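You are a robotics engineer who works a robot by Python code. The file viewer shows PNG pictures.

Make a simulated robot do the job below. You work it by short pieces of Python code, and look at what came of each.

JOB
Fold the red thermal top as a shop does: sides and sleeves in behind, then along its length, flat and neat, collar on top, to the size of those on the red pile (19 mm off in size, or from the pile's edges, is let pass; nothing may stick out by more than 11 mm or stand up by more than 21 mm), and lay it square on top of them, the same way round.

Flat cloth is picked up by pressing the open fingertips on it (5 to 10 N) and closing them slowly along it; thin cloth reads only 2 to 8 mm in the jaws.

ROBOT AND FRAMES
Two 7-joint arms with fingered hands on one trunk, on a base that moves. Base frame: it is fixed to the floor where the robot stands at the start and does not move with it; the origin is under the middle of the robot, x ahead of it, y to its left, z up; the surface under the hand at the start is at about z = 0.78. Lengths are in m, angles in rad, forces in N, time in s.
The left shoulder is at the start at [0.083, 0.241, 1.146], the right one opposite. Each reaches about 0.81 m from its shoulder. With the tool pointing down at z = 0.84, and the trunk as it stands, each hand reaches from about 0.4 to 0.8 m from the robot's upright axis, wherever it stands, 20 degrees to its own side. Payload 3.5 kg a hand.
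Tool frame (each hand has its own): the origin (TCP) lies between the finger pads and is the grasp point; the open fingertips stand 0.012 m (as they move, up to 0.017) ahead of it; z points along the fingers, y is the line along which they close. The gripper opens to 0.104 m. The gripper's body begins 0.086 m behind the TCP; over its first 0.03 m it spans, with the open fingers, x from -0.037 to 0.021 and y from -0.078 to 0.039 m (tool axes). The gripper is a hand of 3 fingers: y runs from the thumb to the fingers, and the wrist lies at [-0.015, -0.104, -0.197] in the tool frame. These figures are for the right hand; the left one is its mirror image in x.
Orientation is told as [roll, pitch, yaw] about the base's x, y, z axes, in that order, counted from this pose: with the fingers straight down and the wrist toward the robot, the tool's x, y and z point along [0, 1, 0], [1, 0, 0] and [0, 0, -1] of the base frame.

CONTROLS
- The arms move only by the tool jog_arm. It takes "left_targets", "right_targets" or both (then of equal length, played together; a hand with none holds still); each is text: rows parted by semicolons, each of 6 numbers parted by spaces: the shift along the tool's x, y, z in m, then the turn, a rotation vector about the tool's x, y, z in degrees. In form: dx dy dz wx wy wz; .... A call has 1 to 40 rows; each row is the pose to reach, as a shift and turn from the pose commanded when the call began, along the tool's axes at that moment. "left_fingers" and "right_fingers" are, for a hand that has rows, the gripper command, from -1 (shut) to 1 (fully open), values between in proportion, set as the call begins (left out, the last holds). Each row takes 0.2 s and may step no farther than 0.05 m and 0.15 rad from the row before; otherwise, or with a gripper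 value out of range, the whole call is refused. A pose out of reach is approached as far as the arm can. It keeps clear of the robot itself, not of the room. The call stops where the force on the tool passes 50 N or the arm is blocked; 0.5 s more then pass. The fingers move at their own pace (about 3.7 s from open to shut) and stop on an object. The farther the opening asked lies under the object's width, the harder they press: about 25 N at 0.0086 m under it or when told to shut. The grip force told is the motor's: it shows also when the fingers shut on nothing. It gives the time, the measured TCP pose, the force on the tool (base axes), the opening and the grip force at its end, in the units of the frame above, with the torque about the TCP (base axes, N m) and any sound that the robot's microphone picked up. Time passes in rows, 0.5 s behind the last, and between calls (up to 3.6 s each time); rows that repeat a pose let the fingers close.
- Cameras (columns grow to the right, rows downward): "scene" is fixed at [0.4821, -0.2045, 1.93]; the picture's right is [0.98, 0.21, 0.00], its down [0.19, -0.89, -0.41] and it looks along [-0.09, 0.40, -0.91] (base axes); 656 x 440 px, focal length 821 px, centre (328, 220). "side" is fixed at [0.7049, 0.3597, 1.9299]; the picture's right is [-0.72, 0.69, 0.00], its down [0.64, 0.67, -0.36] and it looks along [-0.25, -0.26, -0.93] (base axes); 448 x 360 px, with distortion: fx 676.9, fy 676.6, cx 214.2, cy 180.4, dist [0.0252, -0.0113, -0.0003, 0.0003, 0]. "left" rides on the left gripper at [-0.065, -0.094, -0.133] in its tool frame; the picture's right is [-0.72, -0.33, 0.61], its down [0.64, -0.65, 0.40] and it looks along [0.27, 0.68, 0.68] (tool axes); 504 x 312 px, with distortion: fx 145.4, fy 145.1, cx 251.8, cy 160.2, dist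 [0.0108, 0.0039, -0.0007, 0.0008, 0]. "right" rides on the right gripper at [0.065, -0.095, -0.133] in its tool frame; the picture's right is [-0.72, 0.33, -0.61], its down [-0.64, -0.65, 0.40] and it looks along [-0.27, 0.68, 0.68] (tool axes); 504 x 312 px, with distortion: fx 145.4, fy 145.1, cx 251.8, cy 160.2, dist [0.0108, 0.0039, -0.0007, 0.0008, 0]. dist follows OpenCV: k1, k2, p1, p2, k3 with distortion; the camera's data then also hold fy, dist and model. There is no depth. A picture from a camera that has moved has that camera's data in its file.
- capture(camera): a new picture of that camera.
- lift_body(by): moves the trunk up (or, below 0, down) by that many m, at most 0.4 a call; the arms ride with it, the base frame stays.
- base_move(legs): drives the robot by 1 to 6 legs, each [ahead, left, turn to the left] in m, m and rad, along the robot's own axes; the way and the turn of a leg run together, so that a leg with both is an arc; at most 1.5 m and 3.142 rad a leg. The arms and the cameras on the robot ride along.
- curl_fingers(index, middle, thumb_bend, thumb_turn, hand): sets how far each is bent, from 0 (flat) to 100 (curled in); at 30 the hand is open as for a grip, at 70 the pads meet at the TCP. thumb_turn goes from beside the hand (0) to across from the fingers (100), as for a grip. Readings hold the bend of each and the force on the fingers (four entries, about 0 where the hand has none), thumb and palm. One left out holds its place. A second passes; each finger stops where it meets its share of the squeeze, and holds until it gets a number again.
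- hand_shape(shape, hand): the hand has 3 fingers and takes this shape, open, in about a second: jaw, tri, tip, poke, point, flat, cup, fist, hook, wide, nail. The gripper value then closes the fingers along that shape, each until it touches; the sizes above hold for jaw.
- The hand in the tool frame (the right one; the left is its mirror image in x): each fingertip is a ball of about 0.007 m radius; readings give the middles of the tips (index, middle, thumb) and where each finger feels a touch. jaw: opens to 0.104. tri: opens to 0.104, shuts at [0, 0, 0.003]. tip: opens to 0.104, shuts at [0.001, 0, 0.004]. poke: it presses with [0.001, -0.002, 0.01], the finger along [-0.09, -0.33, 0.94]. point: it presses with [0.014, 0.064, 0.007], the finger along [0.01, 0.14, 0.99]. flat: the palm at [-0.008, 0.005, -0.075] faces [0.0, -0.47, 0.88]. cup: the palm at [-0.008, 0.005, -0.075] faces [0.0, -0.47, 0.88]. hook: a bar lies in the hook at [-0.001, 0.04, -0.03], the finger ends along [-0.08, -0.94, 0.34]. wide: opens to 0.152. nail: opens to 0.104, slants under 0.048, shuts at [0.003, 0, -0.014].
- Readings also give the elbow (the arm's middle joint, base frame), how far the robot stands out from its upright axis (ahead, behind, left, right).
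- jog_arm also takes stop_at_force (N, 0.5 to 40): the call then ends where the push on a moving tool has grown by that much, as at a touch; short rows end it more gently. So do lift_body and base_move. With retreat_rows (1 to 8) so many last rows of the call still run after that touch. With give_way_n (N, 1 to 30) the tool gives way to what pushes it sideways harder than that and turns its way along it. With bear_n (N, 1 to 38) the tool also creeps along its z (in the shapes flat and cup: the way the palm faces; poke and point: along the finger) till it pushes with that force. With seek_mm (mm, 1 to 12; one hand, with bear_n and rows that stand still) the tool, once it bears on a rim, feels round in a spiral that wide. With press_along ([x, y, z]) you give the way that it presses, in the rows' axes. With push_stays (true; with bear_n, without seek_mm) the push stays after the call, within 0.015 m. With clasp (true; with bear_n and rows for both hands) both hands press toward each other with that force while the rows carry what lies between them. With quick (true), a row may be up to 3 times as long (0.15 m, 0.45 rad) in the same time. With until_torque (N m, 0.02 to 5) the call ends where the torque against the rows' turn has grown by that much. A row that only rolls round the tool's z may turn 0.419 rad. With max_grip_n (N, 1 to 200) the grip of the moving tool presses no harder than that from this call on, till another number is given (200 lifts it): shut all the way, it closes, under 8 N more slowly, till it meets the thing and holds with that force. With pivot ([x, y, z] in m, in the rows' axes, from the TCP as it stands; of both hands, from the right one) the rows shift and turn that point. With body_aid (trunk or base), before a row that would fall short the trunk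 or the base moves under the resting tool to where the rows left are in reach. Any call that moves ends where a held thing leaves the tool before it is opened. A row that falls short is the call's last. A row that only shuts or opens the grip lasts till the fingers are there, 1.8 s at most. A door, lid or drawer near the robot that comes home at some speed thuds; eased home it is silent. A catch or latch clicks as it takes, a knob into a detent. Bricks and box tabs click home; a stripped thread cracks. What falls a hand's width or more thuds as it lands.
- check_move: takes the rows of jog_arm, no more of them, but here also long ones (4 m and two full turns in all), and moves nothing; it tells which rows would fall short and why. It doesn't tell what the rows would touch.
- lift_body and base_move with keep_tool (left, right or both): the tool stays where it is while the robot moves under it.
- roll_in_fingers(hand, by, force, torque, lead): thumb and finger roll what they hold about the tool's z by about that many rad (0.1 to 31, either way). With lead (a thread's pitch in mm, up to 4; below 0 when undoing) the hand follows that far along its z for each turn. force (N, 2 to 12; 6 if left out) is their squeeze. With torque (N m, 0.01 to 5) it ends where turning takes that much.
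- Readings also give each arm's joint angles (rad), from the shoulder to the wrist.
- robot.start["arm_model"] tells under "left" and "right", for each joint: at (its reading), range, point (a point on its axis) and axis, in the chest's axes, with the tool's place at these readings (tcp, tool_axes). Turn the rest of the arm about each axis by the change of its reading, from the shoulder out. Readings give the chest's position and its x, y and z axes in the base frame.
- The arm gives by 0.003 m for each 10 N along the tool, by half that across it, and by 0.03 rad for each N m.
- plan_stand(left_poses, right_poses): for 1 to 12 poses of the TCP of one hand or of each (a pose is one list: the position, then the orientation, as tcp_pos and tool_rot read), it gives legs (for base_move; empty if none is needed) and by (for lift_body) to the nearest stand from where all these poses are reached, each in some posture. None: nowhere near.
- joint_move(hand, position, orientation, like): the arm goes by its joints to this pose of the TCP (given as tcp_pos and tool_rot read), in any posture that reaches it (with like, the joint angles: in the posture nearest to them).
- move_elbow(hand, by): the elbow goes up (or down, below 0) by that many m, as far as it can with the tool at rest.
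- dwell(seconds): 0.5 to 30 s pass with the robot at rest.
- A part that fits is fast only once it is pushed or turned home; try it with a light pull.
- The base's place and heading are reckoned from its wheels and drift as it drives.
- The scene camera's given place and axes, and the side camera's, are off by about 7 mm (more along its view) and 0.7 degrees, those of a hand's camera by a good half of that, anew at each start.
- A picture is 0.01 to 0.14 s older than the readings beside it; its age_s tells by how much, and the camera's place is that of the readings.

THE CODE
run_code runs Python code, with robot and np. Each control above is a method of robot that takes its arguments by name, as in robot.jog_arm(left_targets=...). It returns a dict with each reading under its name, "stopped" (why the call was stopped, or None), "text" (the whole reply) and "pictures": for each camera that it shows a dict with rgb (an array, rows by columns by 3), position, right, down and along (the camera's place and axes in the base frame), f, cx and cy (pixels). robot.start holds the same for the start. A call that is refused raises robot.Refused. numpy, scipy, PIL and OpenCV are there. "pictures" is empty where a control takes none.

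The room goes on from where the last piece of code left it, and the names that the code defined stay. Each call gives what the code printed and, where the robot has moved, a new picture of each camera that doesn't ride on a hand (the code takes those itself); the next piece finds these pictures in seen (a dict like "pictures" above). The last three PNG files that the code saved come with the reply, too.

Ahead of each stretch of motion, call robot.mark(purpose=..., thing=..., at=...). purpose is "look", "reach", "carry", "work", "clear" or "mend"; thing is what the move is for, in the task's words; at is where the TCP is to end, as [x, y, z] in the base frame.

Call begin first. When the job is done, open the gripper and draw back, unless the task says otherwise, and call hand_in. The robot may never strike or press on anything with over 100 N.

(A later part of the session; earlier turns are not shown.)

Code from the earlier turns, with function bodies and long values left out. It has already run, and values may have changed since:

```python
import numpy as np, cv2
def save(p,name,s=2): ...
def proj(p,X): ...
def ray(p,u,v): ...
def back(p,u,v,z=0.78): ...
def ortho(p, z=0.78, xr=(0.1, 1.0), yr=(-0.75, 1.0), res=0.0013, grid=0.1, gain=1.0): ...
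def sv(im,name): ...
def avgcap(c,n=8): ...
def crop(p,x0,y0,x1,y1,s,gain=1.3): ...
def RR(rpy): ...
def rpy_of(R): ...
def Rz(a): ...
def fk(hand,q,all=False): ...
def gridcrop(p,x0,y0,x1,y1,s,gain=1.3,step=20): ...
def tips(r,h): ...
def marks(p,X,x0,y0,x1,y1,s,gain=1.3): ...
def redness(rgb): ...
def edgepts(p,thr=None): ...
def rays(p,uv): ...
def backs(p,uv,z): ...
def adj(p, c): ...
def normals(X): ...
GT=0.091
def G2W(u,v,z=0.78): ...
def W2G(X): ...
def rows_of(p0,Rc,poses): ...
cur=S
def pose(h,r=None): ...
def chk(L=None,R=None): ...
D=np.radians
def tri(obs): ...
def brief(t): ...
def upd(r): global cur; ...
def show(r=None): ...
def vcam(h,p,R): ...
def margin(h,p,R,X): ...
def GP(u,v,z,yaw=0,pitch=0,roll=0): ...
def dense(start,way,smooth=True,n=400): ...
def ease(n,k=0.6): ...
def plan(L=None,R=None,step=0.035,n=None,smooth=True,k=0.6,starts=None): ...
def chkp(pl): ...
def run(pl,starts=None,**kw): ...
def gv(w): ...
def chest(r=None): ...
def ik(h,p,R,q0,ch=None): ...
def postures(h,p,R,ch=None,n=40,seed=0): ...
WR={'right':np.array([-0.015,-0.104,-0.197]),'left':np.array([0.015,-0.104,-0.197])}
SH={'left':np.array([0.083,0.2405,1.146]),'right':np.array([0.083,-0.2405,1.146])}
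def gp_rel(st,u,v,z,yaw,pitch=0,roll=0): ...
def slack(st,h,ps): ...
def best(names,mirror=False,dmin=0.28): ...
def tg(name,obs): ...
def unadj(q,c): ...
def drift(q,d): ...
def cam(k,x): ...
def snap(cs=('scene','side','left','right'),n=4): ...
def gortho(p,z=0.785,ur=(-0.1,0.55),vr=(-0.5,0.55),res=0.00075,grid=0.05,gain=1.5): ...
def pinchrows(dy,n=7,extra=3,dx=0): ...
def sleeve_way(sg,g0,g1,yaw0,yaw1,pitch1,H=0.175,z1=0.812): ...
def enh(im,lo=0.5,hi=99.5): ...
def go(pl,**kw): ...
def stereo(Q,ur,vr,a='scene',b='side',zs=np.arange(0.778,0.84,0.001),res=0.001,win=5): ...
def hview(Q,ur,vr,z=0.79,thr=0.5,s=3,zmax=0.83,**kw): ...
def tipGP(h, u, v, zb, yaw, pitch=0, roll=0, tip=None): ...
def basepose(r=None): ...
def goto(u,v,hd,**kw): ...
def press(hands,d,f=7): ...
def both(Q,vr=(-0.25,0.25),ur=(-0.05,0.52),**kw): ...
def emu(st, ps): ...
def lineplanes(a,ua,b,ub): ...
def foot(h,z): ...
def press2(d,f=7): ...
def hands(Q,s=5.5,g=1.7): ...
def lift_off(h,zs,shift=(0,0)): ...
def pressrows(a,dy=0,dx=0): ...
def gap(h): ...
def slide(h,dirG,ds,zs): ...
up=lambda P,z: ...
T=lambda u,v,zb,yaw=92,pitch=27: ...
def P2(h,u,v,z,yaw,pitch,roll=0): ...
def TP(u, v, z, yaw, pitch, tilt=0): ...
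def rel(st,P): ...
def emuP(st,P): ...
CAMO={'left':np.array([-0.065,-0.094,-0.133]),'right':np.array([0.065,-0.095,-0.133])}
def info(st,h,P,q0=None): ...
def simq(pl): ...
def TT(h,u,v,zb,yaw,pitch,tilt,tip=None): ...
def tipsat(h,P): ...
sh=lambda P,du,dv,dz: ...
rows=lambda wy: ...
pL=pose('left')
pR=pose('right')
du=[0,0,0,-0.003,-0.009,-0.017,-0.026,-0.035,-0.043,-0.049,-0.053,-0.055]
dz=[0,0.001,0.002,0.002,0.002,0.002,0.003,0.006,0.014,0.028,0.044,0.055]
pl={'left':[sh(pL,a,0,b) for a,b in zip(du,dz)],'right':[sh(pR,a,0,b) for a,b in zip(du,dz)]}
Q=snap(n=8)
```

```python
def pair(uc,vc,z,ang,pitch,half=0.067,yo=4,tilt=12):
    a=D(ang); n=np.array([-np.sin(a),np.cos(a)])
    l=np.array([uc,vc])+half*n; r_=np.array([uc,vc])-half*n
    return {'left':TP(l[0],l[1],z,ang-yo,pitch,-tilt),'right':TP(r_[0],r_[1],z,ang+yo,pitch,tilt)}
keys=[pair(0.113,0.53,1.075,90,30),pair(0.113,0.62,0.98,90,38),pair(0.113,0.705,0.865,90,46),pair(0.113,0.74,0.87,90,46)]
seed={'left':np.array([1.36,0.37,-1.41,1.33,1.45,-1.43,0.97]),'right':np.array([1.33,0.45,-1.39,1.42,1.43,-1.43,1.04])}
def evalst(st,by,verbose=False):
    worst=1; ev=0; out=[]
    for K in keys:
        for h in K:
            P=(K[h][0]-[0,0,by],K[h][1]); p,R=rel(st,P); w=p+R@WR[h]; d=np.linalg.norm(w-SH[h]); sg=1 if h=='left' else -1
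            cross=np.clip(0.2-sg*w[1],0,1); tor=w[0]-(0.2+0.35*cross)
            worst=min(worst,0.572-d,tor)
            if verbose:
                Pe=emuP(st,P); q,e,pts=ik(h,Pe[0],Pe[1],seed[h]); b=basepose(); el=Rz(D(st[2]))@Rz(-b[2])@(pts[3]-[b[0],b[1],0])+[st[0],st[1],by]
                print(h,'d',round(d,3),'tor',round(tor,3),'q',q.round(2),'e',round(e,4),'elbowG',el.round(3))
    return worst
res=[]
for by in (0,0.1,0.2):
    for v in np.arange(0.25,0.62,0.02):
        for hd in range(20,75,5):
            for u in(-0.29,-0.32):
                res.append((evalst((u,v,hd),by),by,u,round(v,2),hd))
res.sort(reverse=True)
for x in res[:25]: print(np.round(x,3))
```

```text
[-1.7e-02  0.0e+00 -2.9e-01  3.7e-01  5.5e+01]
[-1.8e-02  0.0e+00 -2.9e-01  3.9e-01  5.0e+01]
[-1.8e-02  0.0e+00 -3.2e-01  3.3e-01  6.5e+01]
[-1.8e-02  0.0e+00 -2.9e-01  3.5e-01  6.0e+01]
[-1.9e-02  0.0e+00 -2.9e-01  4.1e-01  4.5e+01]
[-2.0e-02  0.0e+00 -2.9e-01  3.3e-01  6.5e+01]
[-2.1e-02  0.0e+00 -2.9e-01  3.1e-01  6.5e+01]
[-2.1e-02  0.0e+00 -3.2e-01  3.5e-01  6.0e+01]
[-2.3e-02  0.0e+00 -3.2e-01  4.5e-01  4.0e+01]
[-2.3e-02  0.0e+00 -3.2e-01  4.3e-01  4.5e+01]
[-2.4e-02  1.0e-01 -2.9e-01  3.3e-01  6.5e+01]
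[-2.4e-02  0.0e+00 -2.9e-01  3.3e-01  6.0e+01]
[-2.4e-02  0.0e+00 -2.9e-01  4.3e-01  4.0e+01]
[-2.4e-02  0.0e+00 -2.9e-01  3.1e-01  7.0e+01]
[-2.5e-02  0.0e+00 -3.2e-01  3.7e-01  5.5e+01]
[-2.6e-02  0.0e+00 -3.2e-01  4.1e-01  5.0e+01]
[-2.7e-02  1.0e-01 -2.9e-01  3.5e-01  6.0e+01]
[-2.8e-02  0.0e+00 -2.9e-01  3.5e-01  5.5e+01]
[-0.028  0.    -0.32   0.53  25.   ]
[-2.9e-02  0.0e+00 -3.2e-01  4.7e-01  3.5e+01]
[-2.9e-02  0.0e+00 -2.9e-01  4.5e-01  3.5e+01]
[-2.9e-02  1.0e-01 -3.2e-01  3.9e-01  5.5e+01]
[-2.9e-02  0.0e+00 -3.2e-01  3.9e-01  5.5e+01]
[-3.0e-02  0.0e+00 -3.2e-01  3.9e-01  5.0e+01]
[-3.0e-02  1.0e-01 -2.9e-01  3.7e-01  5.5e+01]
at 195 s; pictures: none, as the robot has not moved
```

```python
def emuK(st,by,K): return {h:emuP(st,(K[h][0]-[0,0,by],K[h][1])) for h in K}
pick=pair(0.18,-0.009,0.815,1.5,46)
def tryst(st,by,keys,pre=None):
    seq=[emuK((-0.30,-0.011,2),0,pair(0.12,-0.009,0.93,1.5,20)),emuK((-0.30,-0.011,2),0,pair(0.12,-0.009,1.075-by,1.5,30))]+[emuK(st,by,K) for K in keys]
    return brief(chk(L=[s['left'] for s in seq],R=[s['right'] for s in seq]))
keys=[pair(0.113,0.515,1.075,90,30),pair(0.113,0.56,1.02,90,32),pair(0.113,0.62,0.96,90,36),pair(0.113,0.70,0.868,90,42),pair(0.113,0.72,0.90,90,30)]
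for by in(0,0.1):
    for st in((-0.29,0.39,50),(-0.29,0.37,55),(-0.29,0.43,42),(-0.31,0.36,58)):
        print(by,st,round(evalst(st,by),3),tryst(st,by,keys))
evalst((-0.29,0.39,50),0.0,True); print(); evalst((-0.29,0.39,50),0.1,True)
```

```text
0 (-0.29, 0.39, 50) -0.032 right hand would fall short: row 1, 2, 3, 4, 5 (row 1: joint 4 at its end (1 is at the shoulder); short by 0.054 m and 0.942 rad; another posture of the arm reaches the last pose
0 (-0.29, 0.37, 55) -0.033 right hand would fall short: row 1, 2, 3, 4, 5 (row 1: joint 4 at its end (1 is at the shoulder); short by 0.054 m and 0.942 rad; another posture of the arm reaches the last pose
0 (-0.29, 0.43, 42) -0.04 left hand would fall short: row 4, 5 (row 4: the arm would meet the other arm; short by 0.015 m and 0.0 rad; another posture of the arm reaches the last pose | right hand would fall short: row 1, 2, 3, 4, 5 (row 1: joint 4 at its end (1 is at the shoulder); short by 0.054 m and 0.942 rad; another posture of the arm reaches the last pose
0 (-0.31, 0.36, 58) -0.031 right hand would fall short: row 1, 2, 3, 4, 5 (row 1: joint 4 at its end (1 is at the shoulder); short by 0.054 m and 0.942 rad; another posture of the arm reaches the last pose
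0.1 (-0.29, 0.39, 50) -0.032 left hand would fall short: row 3, 4 (row 3: the arm would meet the other arm; short by 0.059 m and 0.175 rad; another posture of the arm reaches the last pose | right hand would fall short: row 1, 2, 3, 4 (row 1: joint 4 at its end (1 is at the shoulder); short by 0.054 m and 0.942 rad; another posture of the arm reaches the last pose
0.1 (-0.29, 0.37, 55) -0.033 left hand would fall short: row 3, 4 (row 3: the arm would meet the other arm; short by 0.066 m and 0.157 rad; another posture of the arm reaches the last pose | right hand would fall short: row 1, 2, 3, 4, 5 (row 1: joint 4 at its end (1 is at the shoulder); short by 0.054 m and 0.942 rad; another posture of the arm reaches the last pose
0.1 (-0.29, 0.43, 42) -0.04 left hand would fall short: row 3, 4 (row 3: the arm would meet the other arm; short by 0.06 m and 0.209 rad; another posture of the arm reaches the last pose | right hand would fall short: row 1, 2, 3, 4 (row 1: joint 4 at its end (1 is at the shoulder); short by 0.054 m and 0.942 rad; another posture of the arm reaches the last pose
0.1 (-0.31, 0.36, 58) -0.031 left hand would fall short: row 3 (row 3: the arm would meet the other arm; short by 0.015 m and 0.035 rad; another posture of the arm reaches the last pose | right hand would fall short: row 1, 2, 3, 4, 5 (row 1: joint 4 at its end (1 is at the shoulder); short by 0.054 m and 0.942 rad; another posture of the arm reaches the last pose
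left d 0.445 tor -0.032 q [ 1.99 -0.28 -1.27  1.61  1.6  -1.81  2.64] e 0.0001 elbowG [-0.163  0.747  1.223]
right d 0.393 tor 0.24 q [ 1.68  1.01 -0.99  1.86  1.86 -1.93  0.29] e 0.0 elbowG [0.25  0.281 1.152]
left d 0.423 tor 0.02 q [ 1.77 -0.15 -1.3   1.72  1.44 -1.8   2.58] e 0.0001 elbowG [-0.177  0.787  1.163]
right d 0.409 tor 0.28 q [ 1.62  0.9  -1.11  1.79  1.73 -1.83  0.27] e 0.0 elbowG [0.25  0.316 1.135]
left d 0.416 tor 0.095 q [ 1.58  0.03 -1.32  1.75  1.31 -1.74  2.4 ] e 0.0001 elbowG [-0.214  0.825  1.104]
right d 0.455 tor 0.337 q [ 1.59  0.7  -1.24  1.55  1.61 -1.75  0.21] e 0.0 elbowG [0.239 0.377 1.118]
left d 0.445 tor 0.196 q [ 1.39  0.22 -1.35  1.6   1.23 -1.53  2.09] e 0.0001 elbowG [-0.267  0.849  1.048]
right d 0.54 tor 0.402 q [ 1.54  0.32 -1.39  0.97  1.5  -1.65  0.  ] e 0.0001 elbowG [0.186 0.477 1.091]
left d 0.43 tor 0.171 q [ 1.47  0.19 -1.35  1.68  1.12 -1.68  2.15] e 0.0001 elbowG [-0.257  0.851  1.07 ]
right d 0.518 tor 0.392 q [ 1.55  0.43 -1.31  1.15  1.51 -1.54  0.04] e 0.0001 elbowG [0.205 0.451 1.099]

left d 0.423 tor -0.032 q [ 1.61 -0.29 -1.34  1.72  1.25 -1.88  2.66] e 0.0001 elbowG [-0.155  0.75   1.215]
right d 0.368 tor 0.24 q [ 1.51  1.11 -1.12  1.98  1.72 -1.68  0.22] e 0.0001 elbowG [0.246 0.253 1.222]
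left d 0.414 tor 0.02 q [ 1.43 -0.14 -1.36  1.76  1.11 -1.83  2.52] e 0.0001 elbowG [-0.186  0.779  1.163]
right d 0.399 tor 0.28 q [ 1.46  0.95 -1.23  1.83  1.6  -1.6   0.21] e 0.0 elbowG [0.247 0.299 1.201]
left d 0.422 tor 0.095 q [ 1.31  0.05 -1.38  1.72  1.03 -1.67  2.32] e 0.0001 elbowG [-0.232  0.811  1.125]
right d 0.459 tor 0.337 q [ 1.44  0.7  -1.35  1.52  1.5  -1.55  0.15] e 0.0 elbowG [0.234 0.371 1.179]
left d 0.47 tor 0.196 q [ 1.21  0.19 -1.4   1.46  1.06 -1.38  1.99] e 0.0001 elbowG [-0.276  0.827  1.096]
right d 0.562 tor 0.402 q [ 1.39  0.22 -1.44  0.74  1.44 -1.47 -0.13] e 0.0002 elbowG [0.159 0.492 1.147]
left d 0.448 tor 0.171 q [ 1.26  0.19 -1.41  1.58  0.91 -1.53  2.09] e 0.0001 elbowG [-0.269  0.832  1.111]
right d 0.533 tor 0.392 q [ 1.4   0.38 -1.37  1.03  1.45 -1.36 -0.05] e 0.0001 elbowG [0.19  0.455 1.155]
at 195 s; pictures: scene, side
```

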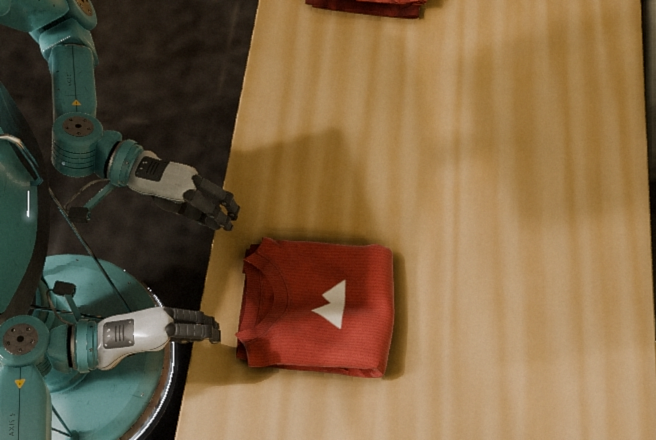

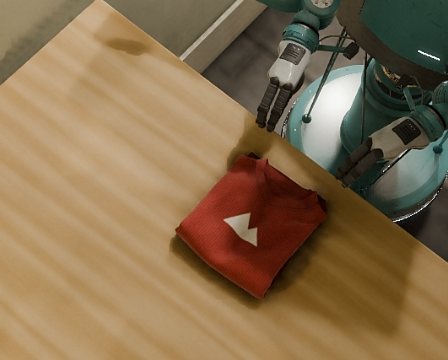

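```python
W=[pair(-0.005,-0.012,0.895,1.5,-30,half=0.076,yo=7,tilt=8),pair(0.035,-0.011,0.905,1.5,5,half=0.071,yo=5,tilt=11),pair(0.048,-0.010,0.893,1.5,44)]
pl=plan(L=[w['left'] for w in W],R=[w['right'] for w in W],step=0.03)
print(len(pl['left'])); simq(pl); print(chkp(pl))
for h in pl:
    zs=[(P[0]+P[1]@np.array([0,0.03,0.004]))[2]-0.007 for P in pl[h]]; print(h,np.round(zs,3))
    print(np.round([W2G(P[0]+P[1]@CAMO[h])[1] for P in pl[h]],3))
```

```text
16
left maxerr 0.0 end [ 1.17  0.09 -0.66  1.26  0.89 -2.01  0.82] q6 range -2.01 -1.11
right maxerr 0.0 end [ 1.52  0.39 -1.34  1.31  1.52 -1.6   0.97] q6 range -1.6 -1.35
every row is in reach
left [0.887 0.893 0.898 0.9   0.899 0.899 0.897 0.894 0.89  0.886 0.882 0.877
 0.872 0.868 0.865 0.862]
[0.037 0.036 0.034 0.032 0.031 0.03  0.028 0.027 0.026 0.025 0.023 0.022
 0.021 0.021 0.02  0.02 ]
right [0.885 0.892 0.898 0.9   0.899 0.899 0.897 0.894 0.89  0.886 0.882 0.877
 0.872 0.868 0.865 0.862]
[-0.067 -0.066 -0.065 -0.064 -0.062 -0.06  -0.057 -0.055 -0.052 -0.049
 -0.047 -0.044 -0.042 -0.04  -0.039 -0.038]
at 195 s; pictures: scene, side
```

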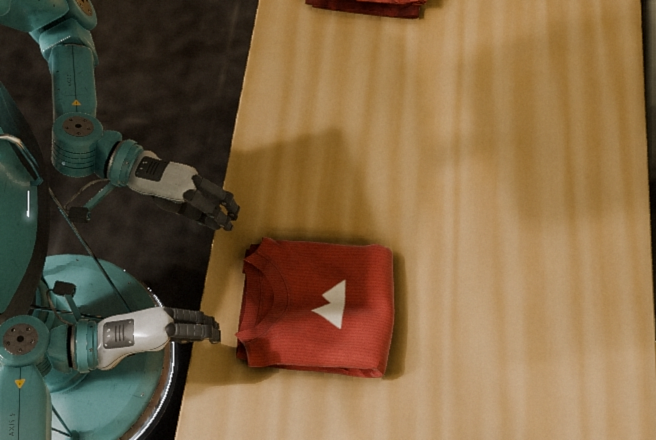

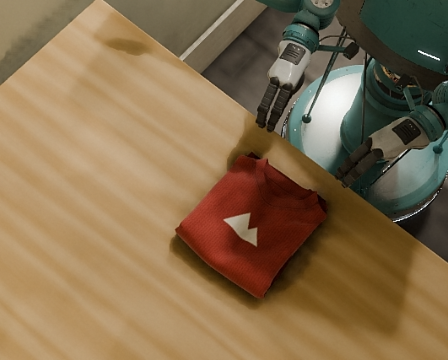

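```python
W=[pair(-0.005,-0.012,0.895,1.5,-30,half=0.076,yo=7,tilt=8),pair(0.035,-0.011,0.905,1.5,5,half=0.071,yo=5,tilt=12),pair(0.05,-0.010,0.89,1.5,44,tilt=14)]
pl=plan(L=[w['left'] for w in W],R=[w['right'] for w in W],step=0.03)
robot.mark(purpose='reach',thing='fold edge of the folded red thermal top',at=[float(x) for x in G2W(0.185,-0.076,0.812)])
r=go(pl,left_fingers=gv(0.046),right_fingers=gv(0.046))
print(cur['left_joint angles'],cur['right_joint angles'],cur['left_elbow'],cur['right_elbow'])
if r is not None and r['stopped'] is None:
    r=goto(-0.318,-0.011,1.8)
Q=snap()
sv(np.hstack([gridcrop(Q['left'],170,90,400,312,3.3,2.0),gridcrop(Q['right'],104,90,334,312,3.3,2.0)]),'b.png')
sv(np.hstack([gortho(Q[c],0.803,(0.0,0.26),(-0.13,0.11),0.0004,0.02,2.0) for c in('left','right')]),'a.png')
for h in('left','right'): print(h,tipsat(h,pose(h)))
```

```text
t 198.4 stopped None base [-0.1545, 0.1008, 0.121] chest [-0.0954, 0.1072, 1.1505]
  left [0.3378 0.2141 0.891 ] G [0.0482 0.057 ] rot [-14.4  43.8   2.2] F [-0.8, 0.0, -0.4] w 0.045 gf 0.1 ff [0.0, 0.1, 0.1, 0.1, 0.1, 0.0]
  right [0.3528 0.0823 0.8905] G [ 0.0511 -0.0757] rot [13.9 43.7 10.9] F [1.3, 1.2, -2.6] w 0.0443 gf 0.1 ff [0.1, 0.0, 0.0, 0.0, 0.0, 0.1]
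[1.243, 0.195, -0.838, 1.267, 1.096, -1.876, 0.904] [1.524, 0.41, -1.365, 1.319, 1.548, -1.557, 0.977] [0.16, 0.419, 1.018] [0.245, -0.188, 1.088]
t 200.1 stopped None base [-0.0205, 0.1155, 0.118] chest [0.0422, 0.1213, 1.1505]
  left [0.4753 0.2287 0.8911] G [0.1864 0.059 ] rot [-14.4  43.7   2.3] F [-0.7, 0.0, -0.2] w 0.045 gf 0.0 ff [0.0, 0.0, 0.0, 0.0, 0.1, 0.0]
  right [0.4908 0.0968 0.8905] G [ 0.1899 -0.0738] rot [14.  43.8 11. ] F [0.8, 1.7, -2.3] w 0.0443 gf 0.0 ff [0.0, 0.0, 0.1, 0.0, 0.1, 0.0]
base G [-0.318 -0.011] 1.9
left [(array([0.2055, 0.0512]), 0.8608), (array([0.2043, 0.0677]), 0.8578), (array([0.1618, 0.0601]), 0.9027)]
right [(array([ 0.2089, -0.0655]), 0.8618), (array([ 0.2073, -0.0822]), 0.8589), (array([ 0.1657, -0.0749]), 0.9028)]
at 200 s; pictures: scene, side, b.png, a.png
```

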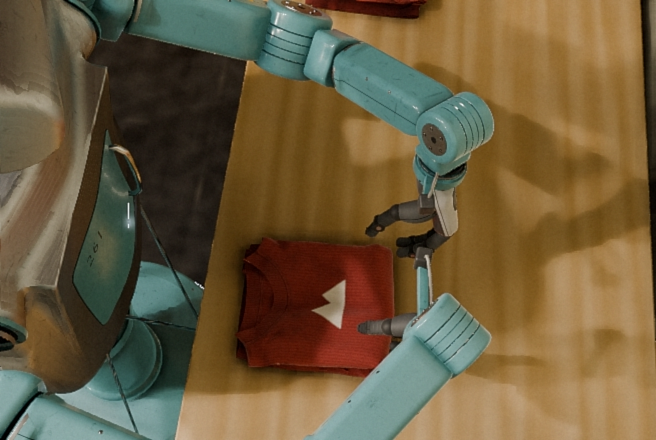

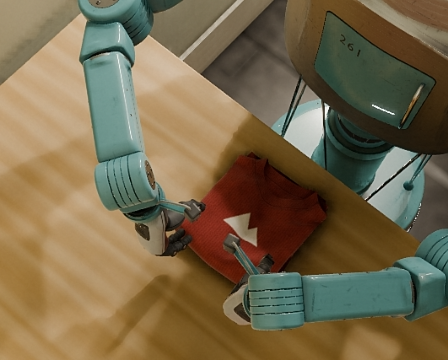

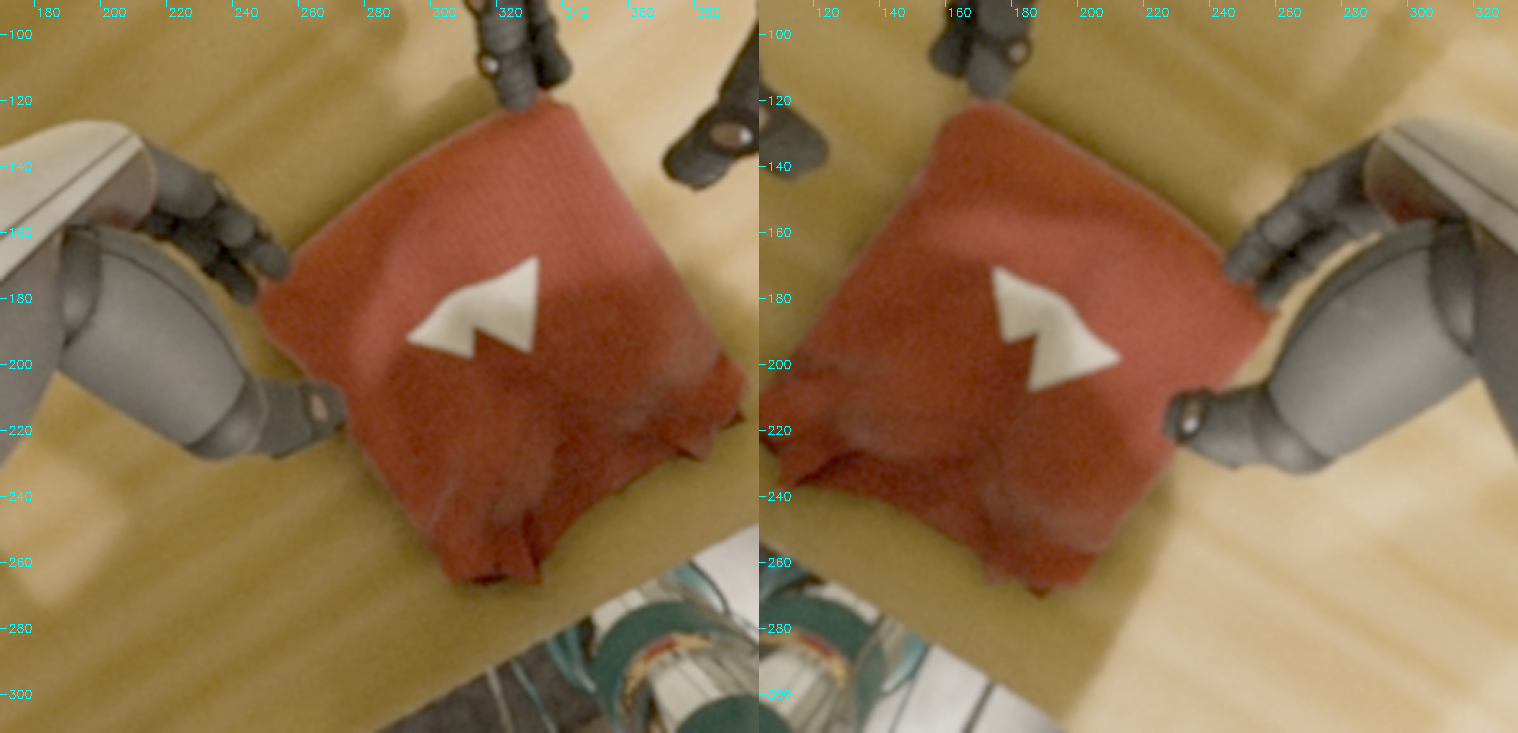

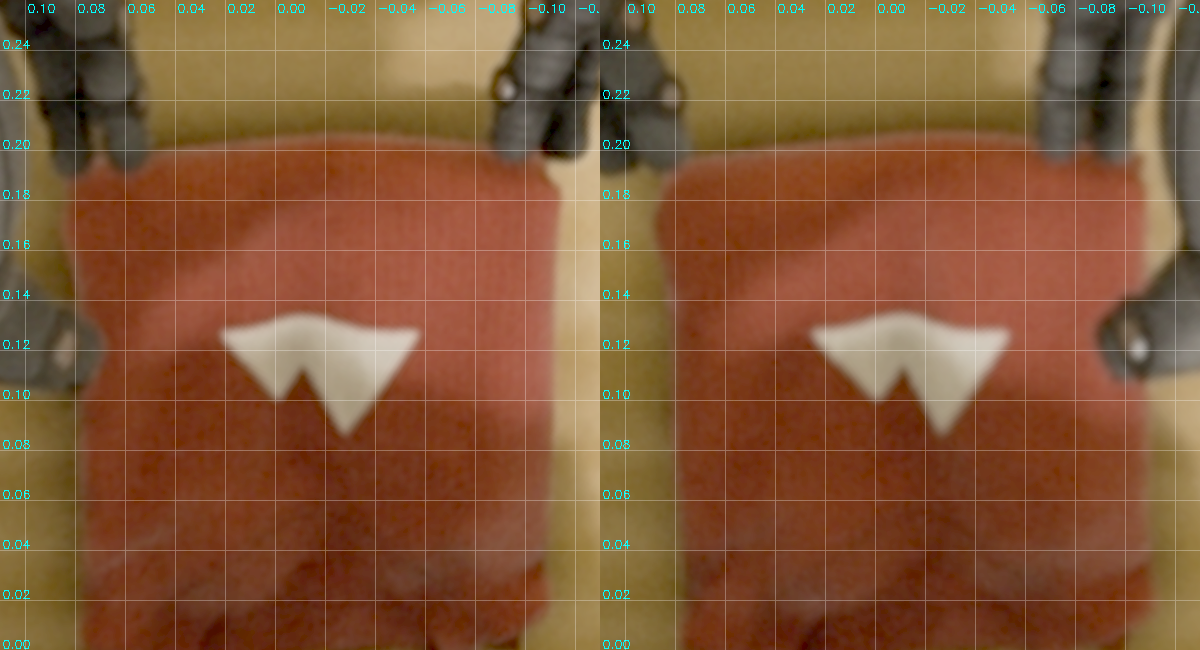

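```python
def tryst(st,by,keys,st0=None):
    b=basepose(); s0=(*W2G(b[:2]),np.degrees(b[2]-GT))
    seq=[emuK(s0,0,pair(0.15,-0.012,0.93,1.5,30,tilt=14)),emuK(s0,0,pair(0.14,-0.012,1.075-by,1.5,keys[0][1],tilt=14))]+[emuK(st,by,K) for K,_ in keys]
    return brief(chk(L=[s['left'] for s in seq],R=[s['right'] for s in seq]))
def mk(p0=20,p1=42,tilt=14,yo=4):
    ps=np.linspace(p0,p1,4)
    return [(pair(0.113,v,z,90,p,tilt=tilt,yo=yo),p) for (v,z),p in zip(((0.515,1.075),(0.56,1.02),(0.62,0.96),(0.695,0.872)),ps)]
for by in(0,0.1,0.18):
    for st in((-0.29,0.37,52),(-0.29,0.33,60),(-0.29,0.30,66),(-0.33,0.33,60)):
        keys=[k for k,_ in mk()]
        print(by,st,round(evalst(st,by),3),tryst(st,by,mk()))
```

```text
0 (-0.29, 0.37, 52) -0.061 every row is in reach
0 (-0.29, 0.33, 60) -0.054 every row is in reach
0 (-0.29, 0.3, 66) -0.05 every row is in reach
0 (-0.33, 0.33, 60) -0.046 left hand would fall short: row 3 (row 3: joint 2 at its end (1 is at the shoulder); short by 0.006 m and 0.017 rad; the last pose is in reach with the trunk moved by -0.15 m
0.1 (-0.29, 0.37, 52) -0.061 every row is in reach
0.1 (-0.29, 0.33, 60) -0.054 every row is in reach
0.1 (-0.29, 0.3, 66) -0.05 every row is in reach
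0.1 (-0.33, 0.33, 60) -0.046 left hand would fall short: row 3 (row 3: joint 2 at its end (1 is at the shoulder); short by 0.01 m and 0.017 rad; the last pose is in reach with the trunk moved by -0.2 m | right hand would fall short: row 6 (row 6: the arm is stretched; short by 0.005 m and 0.0 rad; the last pose is in reach with the trunk moved by -0.1 m
0.18 (-0.29, 0.37, 52) -0.061 right hand would fall short: row 6 (row 6: the arm is stretched; short by 0.012 m and 0.017 rad; the last pose is in reach with the trunk moved by -0.1 m
0.18 (-0.29, 0.33, 60) -0.054 right hand would fall short: row 6 (row 6: the arm is stretched; short by 0.012 m and 0.017 rad; the last pose is in reach with the trunk moved by -0.1 m
0.18 (-0.29, 0.3, 66) -0.05 left hand would fall short: row 6 (row 6: joint 2 at its end (1 is at the shoulder); short by 0.011 m and 0.017 rad; the last pose is in reach with the trunk moved by -0.1 m | right hand would fall short: row 6 (row 6: the arm is stretched; short by 0.013 m and 0.017 rad; the last pose is in reach with the trunk moved by -0.1 m
0.18 (-0.33, 0.33, 60) -0.046 left hand would fall short: row 3, 6 (row 3: joint 2 at its end (1 is at the shoulder); short by 0.01 m and 0.017 rad; the last pose is in reach with the trunk moved by -0.1 m | right hand would fall short: row 6 (row 6: the arm is stretched; short by 0.033 m and 0.035 rad; the last pose is in reach with the trunk moved by -0.15 m
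at 200 s; pictures: scene, side
```

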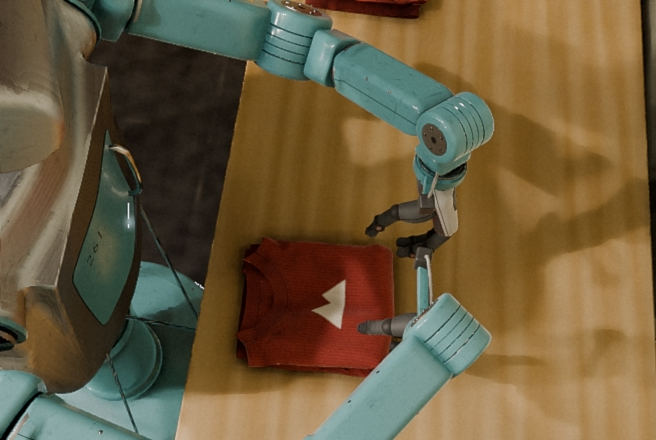

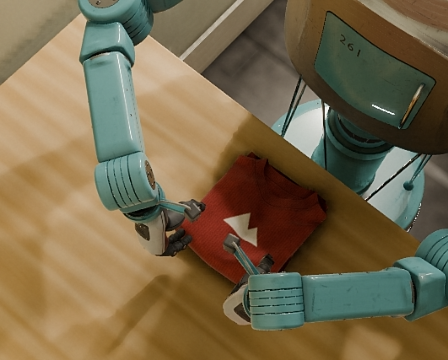

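```python
PL=TT('left',0.2045,0.0535,0.7828,-2.5,44,-14); PR=TT('right',0.2115,-0.081,0.7828,5.5,44,14)
print(tipsat('left',PL),tipsat('right',PR))
pl=plan(L=[sh(PL,0.005,0,0.04),sh(PL,0.003,0,0.015),PL],R=[sh(PR,0.005,0,0.04),sh(PR,0.003,0,0.015),PR],step=0.011)
print(len(pl['left']))
r=go(pl)
Q=snap()
sv(hands(Q,g=2.0),'a.png')
sv(np.hstack([gridcrop(Q['left'],270,70,400,190,6,2.0),gridcrop(Q['right'],104,70,234,190,6,2.0)]),'b.png')
for h in('left','right'): print(h,tipsat(h,pose(h)))
```

```text
[(array([0.2052, 0.0452]), 0.7842), (array([0.2038, 0.0618]), 0.7814), (array([0.1616, 0.0538]), 0.8264)] [(array([ 0.2124, -0.0727]), 0.7842), (array([ 0.2106, -0.0893]), 0.7814), (array([ 0.1693, -0.0818]), 0.8254)]
8
t 202.9 stopped None base [-0.0201, 0.1155, 0.118] chest [0.0426, 0.1214, 1.1508]
  left [0.475  0.2226 0.8145] G [0.1856 0.053 ] rot [-13.8  43.8   2.8] F [-0.1, 0.0, 1.4] w 0.045 gf 0.1 ff [0.1, 1.5, 0.0, 0.1, 0.0, 0.1]
  right [0.4965 0.0904 0.8137] G [ 0.195  -0.0807] rot [14.1 43.6 10.8] F [1.7, 2.8, -1.0] w 0.045 gf 0.1 ff [0.0, 3.1, 0.1, 0.0, 0.0, 0.0]
left [(array([0.2047, 0.0453]), 0.7841), (array([0.2034, 0.0618]), 0.7813), (array([0.161 , 0.0538]), 0.8262)]
right [(array([ 0.2142, -0.0725]), 0.7851), (array([ 0.2117, -0.0887]), 0.7825), (array([ 0.1708, -0.0817]), 0.8259)]
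at 203 s; pictures: scene, side, a.png, b.png
```

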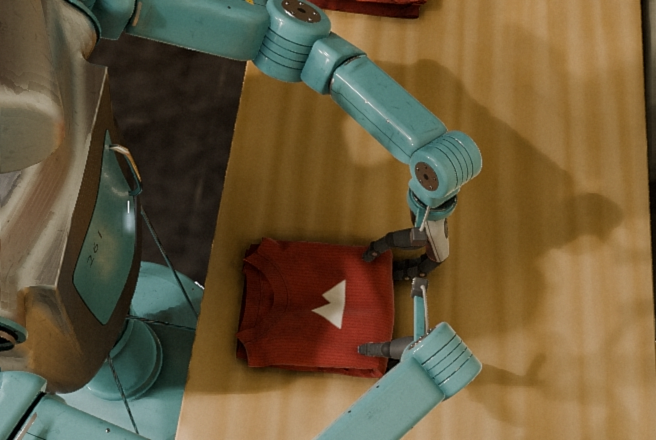

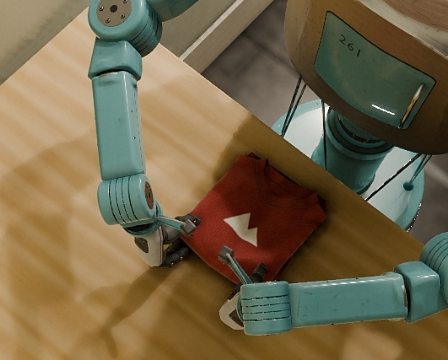

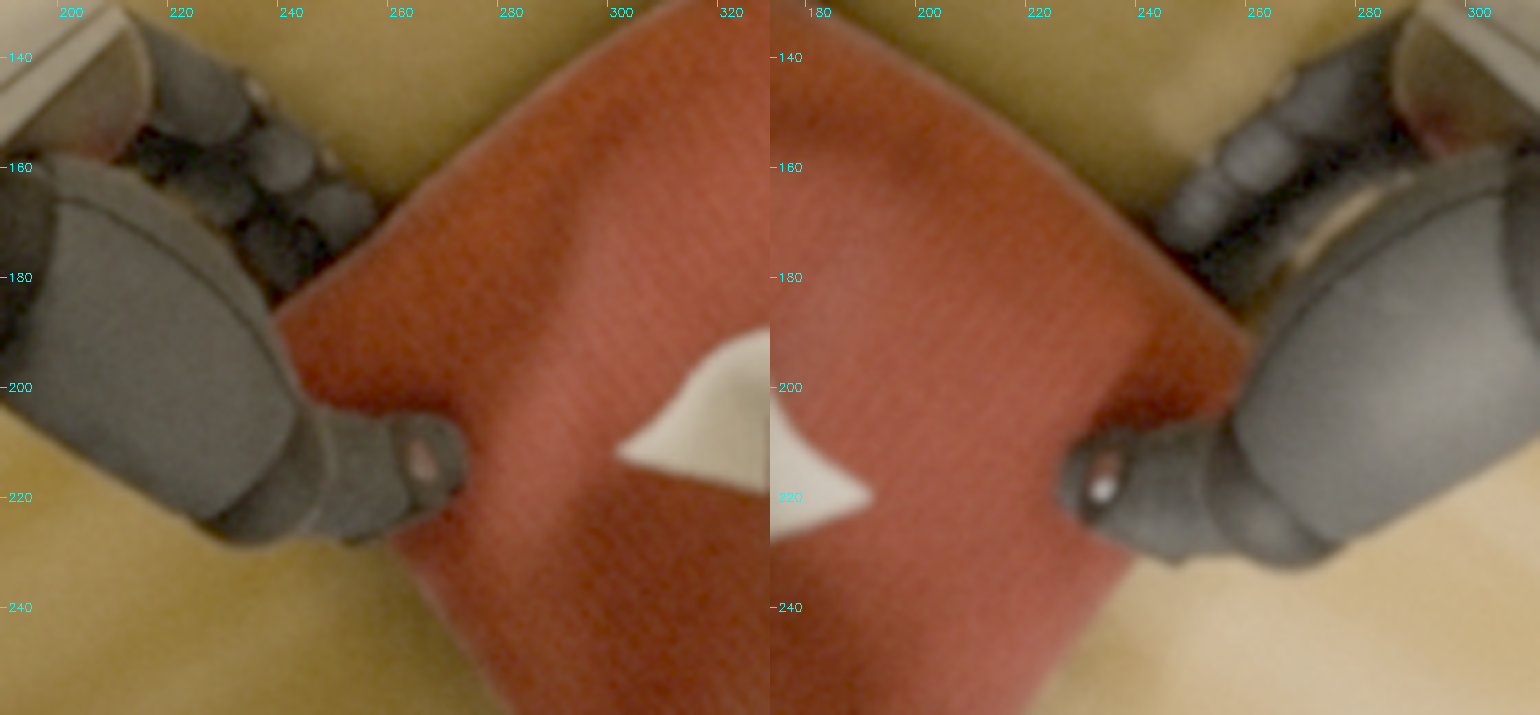

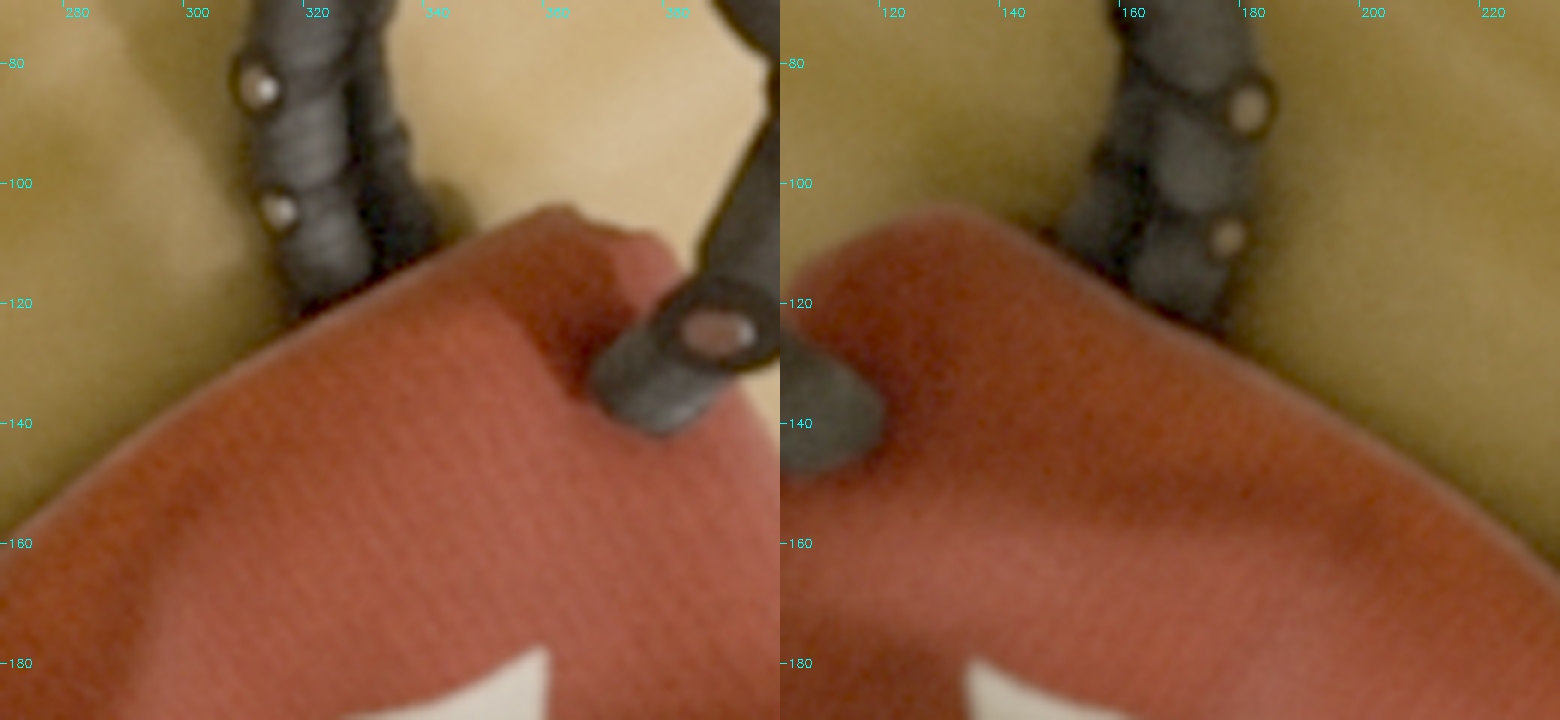

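```python
pL=pose('left'); pR=pose('right')
du=[-0.0035,-0.007,-0.0105,-0.0128,-0.015,-0.017,-0.018,-0.018,-0.018,-0.018]
dz=[-0.0013,-0.003,-0.0046,-0.0035,-0.0012,0.0008,0.002,0.002,0.002,0.002]
pl={'left':[sh(pL,a,0,b) for a,b in zip(du,dz)],'right':[sh(pR,a*1.05,0,b+0.0004) for a,b in zip(du,dz)]}
robot.mark(purpose='reach',thing='fold edge of the folded red thermal top',at=[float(x) for x in pl['right'][-1][0]])
r=go(pl,left_fingers=-1,right_fingers=-1)
Q=snap()
sv(hands(Q,g=2.0),'a.png')
sv(np.hstack([gridcrop(Q['left'],270,70,400,190,6,2.0),gridcrop(Q['right'],104,70,234,190,6,2.0)]),'b.png')
sv(both(Q,vr=(-0.15,0.13),ur=(-0.07,0.26),z=0.80,res=0.0004,grid=0.02),'c.png')
for h in('left','right'): print(h,gap(h),tipsat(h,pose(h)))
```

```text
t 206.0 stopped None base [-0.0201, 0.1155, 0.118] chest [0.0428, 0.1213, 1.1507]
  left [0.4572 0.2207 0.8165] G [0.1677 0.0527] rot [-13.7  43.9   2.8] F [-0.6, -0.5, -0.6] w 0.0 gf 25.1 ff [0.1, 0.0, 0.0, 0.0, 0.0, 0.1]
  right [0.4754 0.0882 0.8155] G [ 0.1738 -0.0809] rot [14.1 43.9 10.8] F [1.7, 1.7, -2.5] w 0.0 gf 25.0 ff [0.0, 0.0, 0.0, 0.1, 0.0, 0.0]
left_mean force [-0.47, -0.54, -0.47]
right_mean force [1.28, 2.29, -2.4]
left [0.0207 0.0248] [(array([0.1675, 0.0458]), 0.8057), (array([0.1667, 0.0639]), 0.8005), (array([0.1531, 0.0534]), 0.8184)]
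right [0.0225 0.023 ] [(array([ 0.1744, -0.0732]), 0.8039), (array([ 0.1738, -0.086 ]), 0.8007), (array([ 0.1586, -0.0817]), 0.8174)]
at 206 s; pictures: scene, side, a.png, b.png, c.png
```

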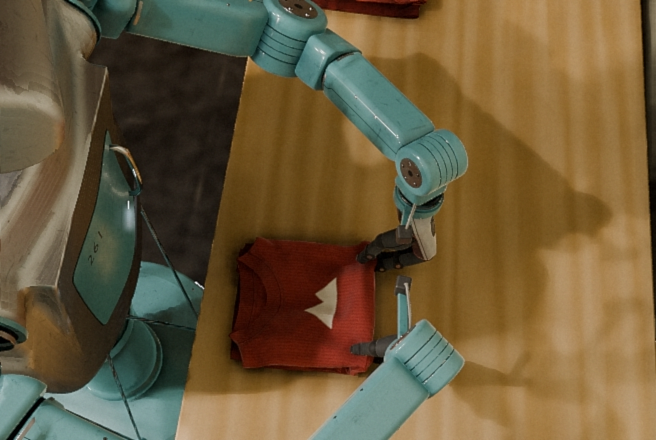

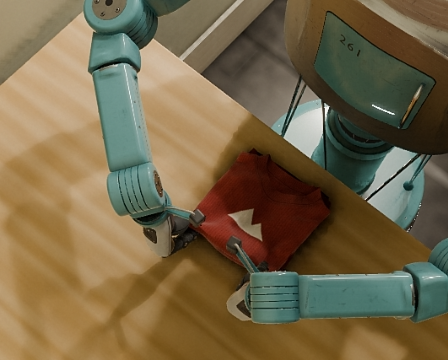

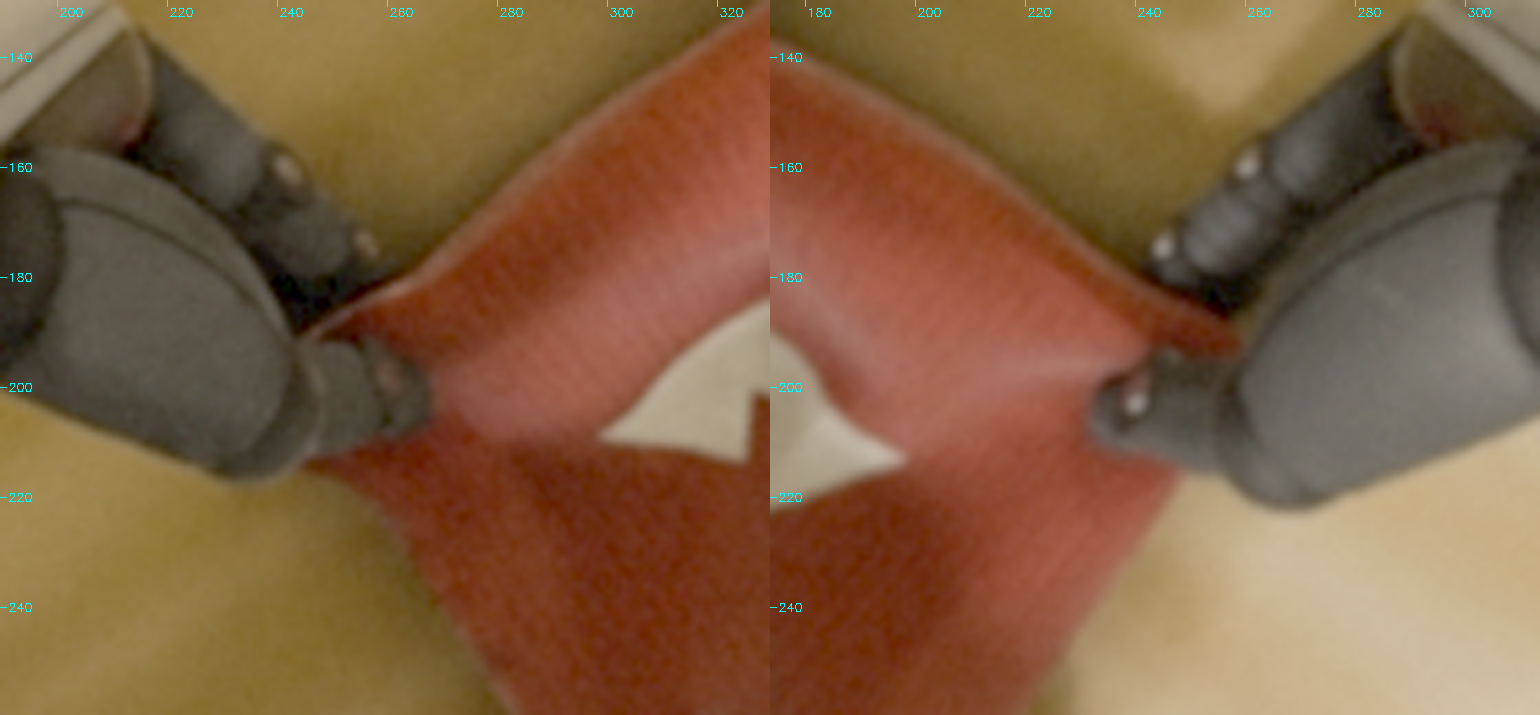

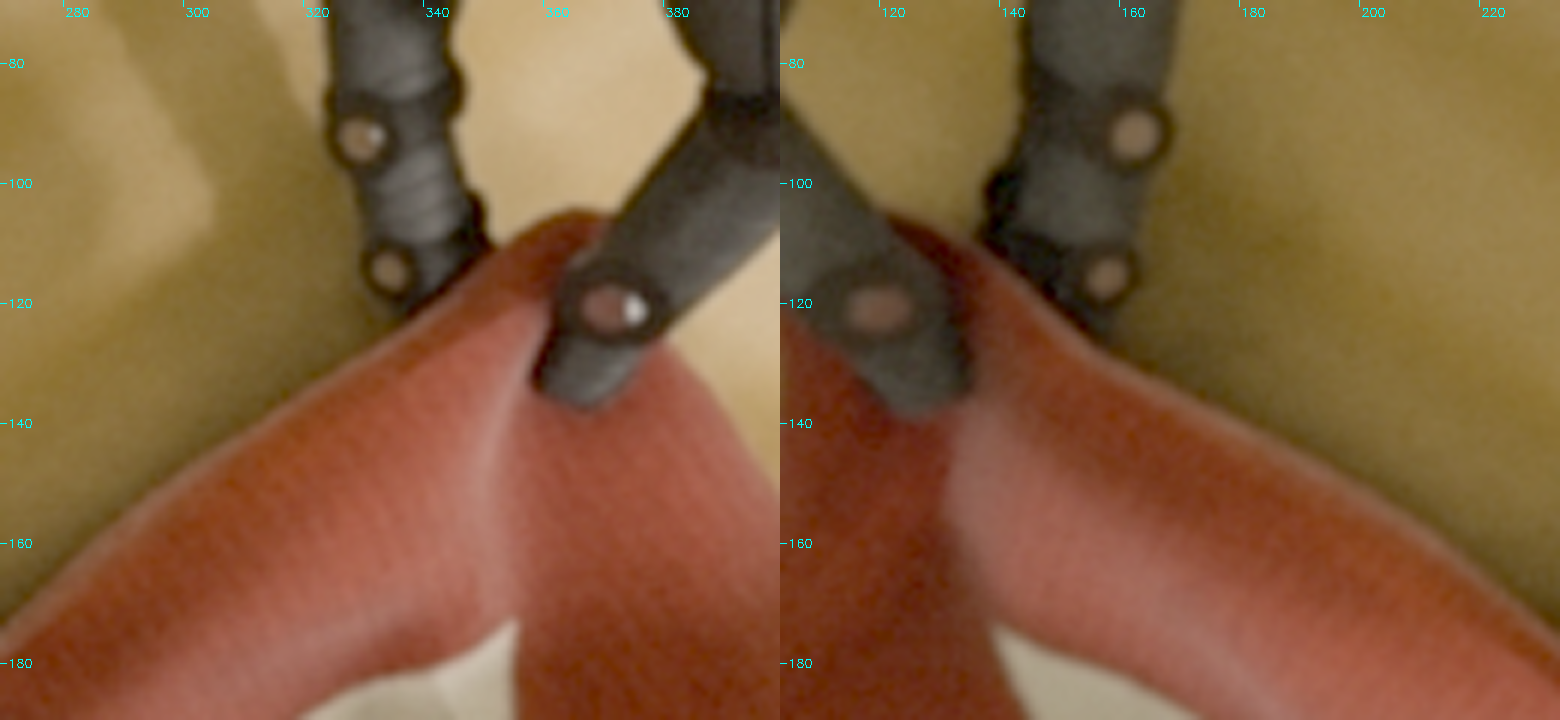

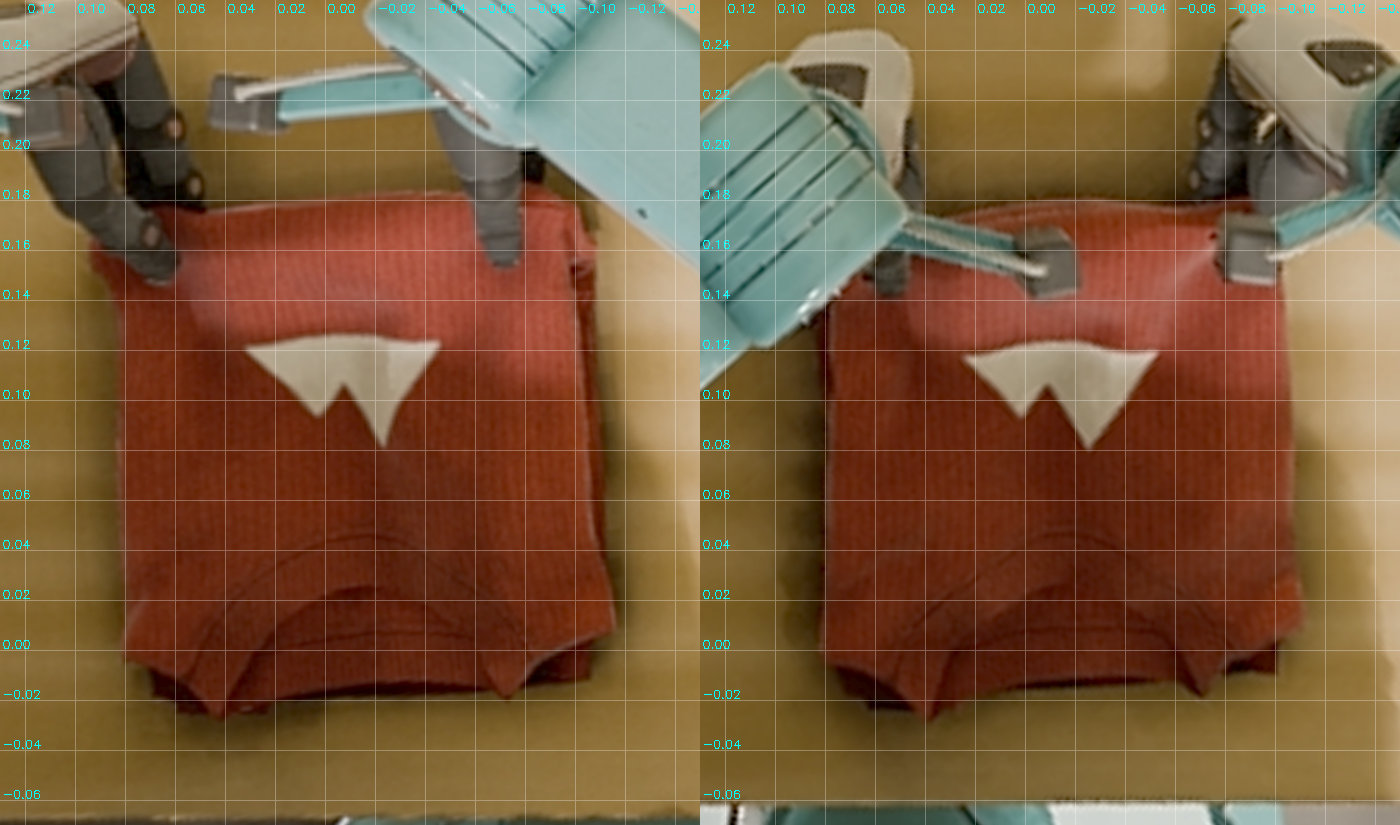

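```python
# rigid description of the two-hand hold
pL=pose('left'); pR=pose('right')
gl,gr=W2G(pL[0]),W2G(pR[0]); HALF=np.linalg.norm(gl-gr)/2; MID=(gl+gr)/2; ANG0=np.degrees(np.arctan2(gr[0]-gl[0],gl[1]-gr[1])); print(HALF,MID,ANG0)
def hold(uc,vc,z,ang,pitch,half=None,yo=4,tilt=14): return pair(uc,vc,z,ang,pitch,half=half or HALF+0.001,yo=yo,tilt=tilt)
def planK(Ks,**kw): return plan(L=[k['left'] for k in Ks],R=[k['right'] for k in Ks],**kw)
for yw in(40,55,70):
    Ks=[hold(0.166,-0.014,0.86,2.6,42),hold(0.145,-0.014,0.94,2.6,36),hold(0.12,-0.014,1.02,6,31),hold(0.11,-0.012,1.07,2+yw*0.5,29),hold(0.108,-0.005,1.085,2+yw,28)]
    pl=planK(Ks,step=0.02); print(yw,len(pl['left']),chkp(pl)); simq(pl)
```

```text
0.06687206068306853 [ 0.17072299 -0.01412279] 2.6072029746286423
40 21 every row is in reach
left maxerr 0.0 end [ 1.77  0.41 -1.03  2.12  1.62 -2.01  2.43] q6 range -2.01 -1.66
right maxerr 0.0 end [ 1.82  0.35 -1.16  1.45  1.72 -1.79  0.52] q6 range -1.79 -1.45
55 24 every row is in reach
left maxerr 0.0 end [ 1.86  0.35 -1.1   2.14  1.68 -2.01  2.8 ] q6 range -2.01 -1.66
right maxerr 0.0 end [ 1.83  0.24 -1.16  1.28  1.73 -1.82  0.21] q6 range -1.82 -1.45
70 28 every row is in reach
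left maxerr 0.0001 end [ 2.43  0.34 -1.64  2.11  1.98 -1.5   3.  ] q6 range -2.01 -1.5
right maxerr 0.0 end [ 1.86  0.12 -1.18  1.1   1.73 -1.87 -0.09] q6 range -1.87 -1.45
at 206 s; pictures: scene, side
```

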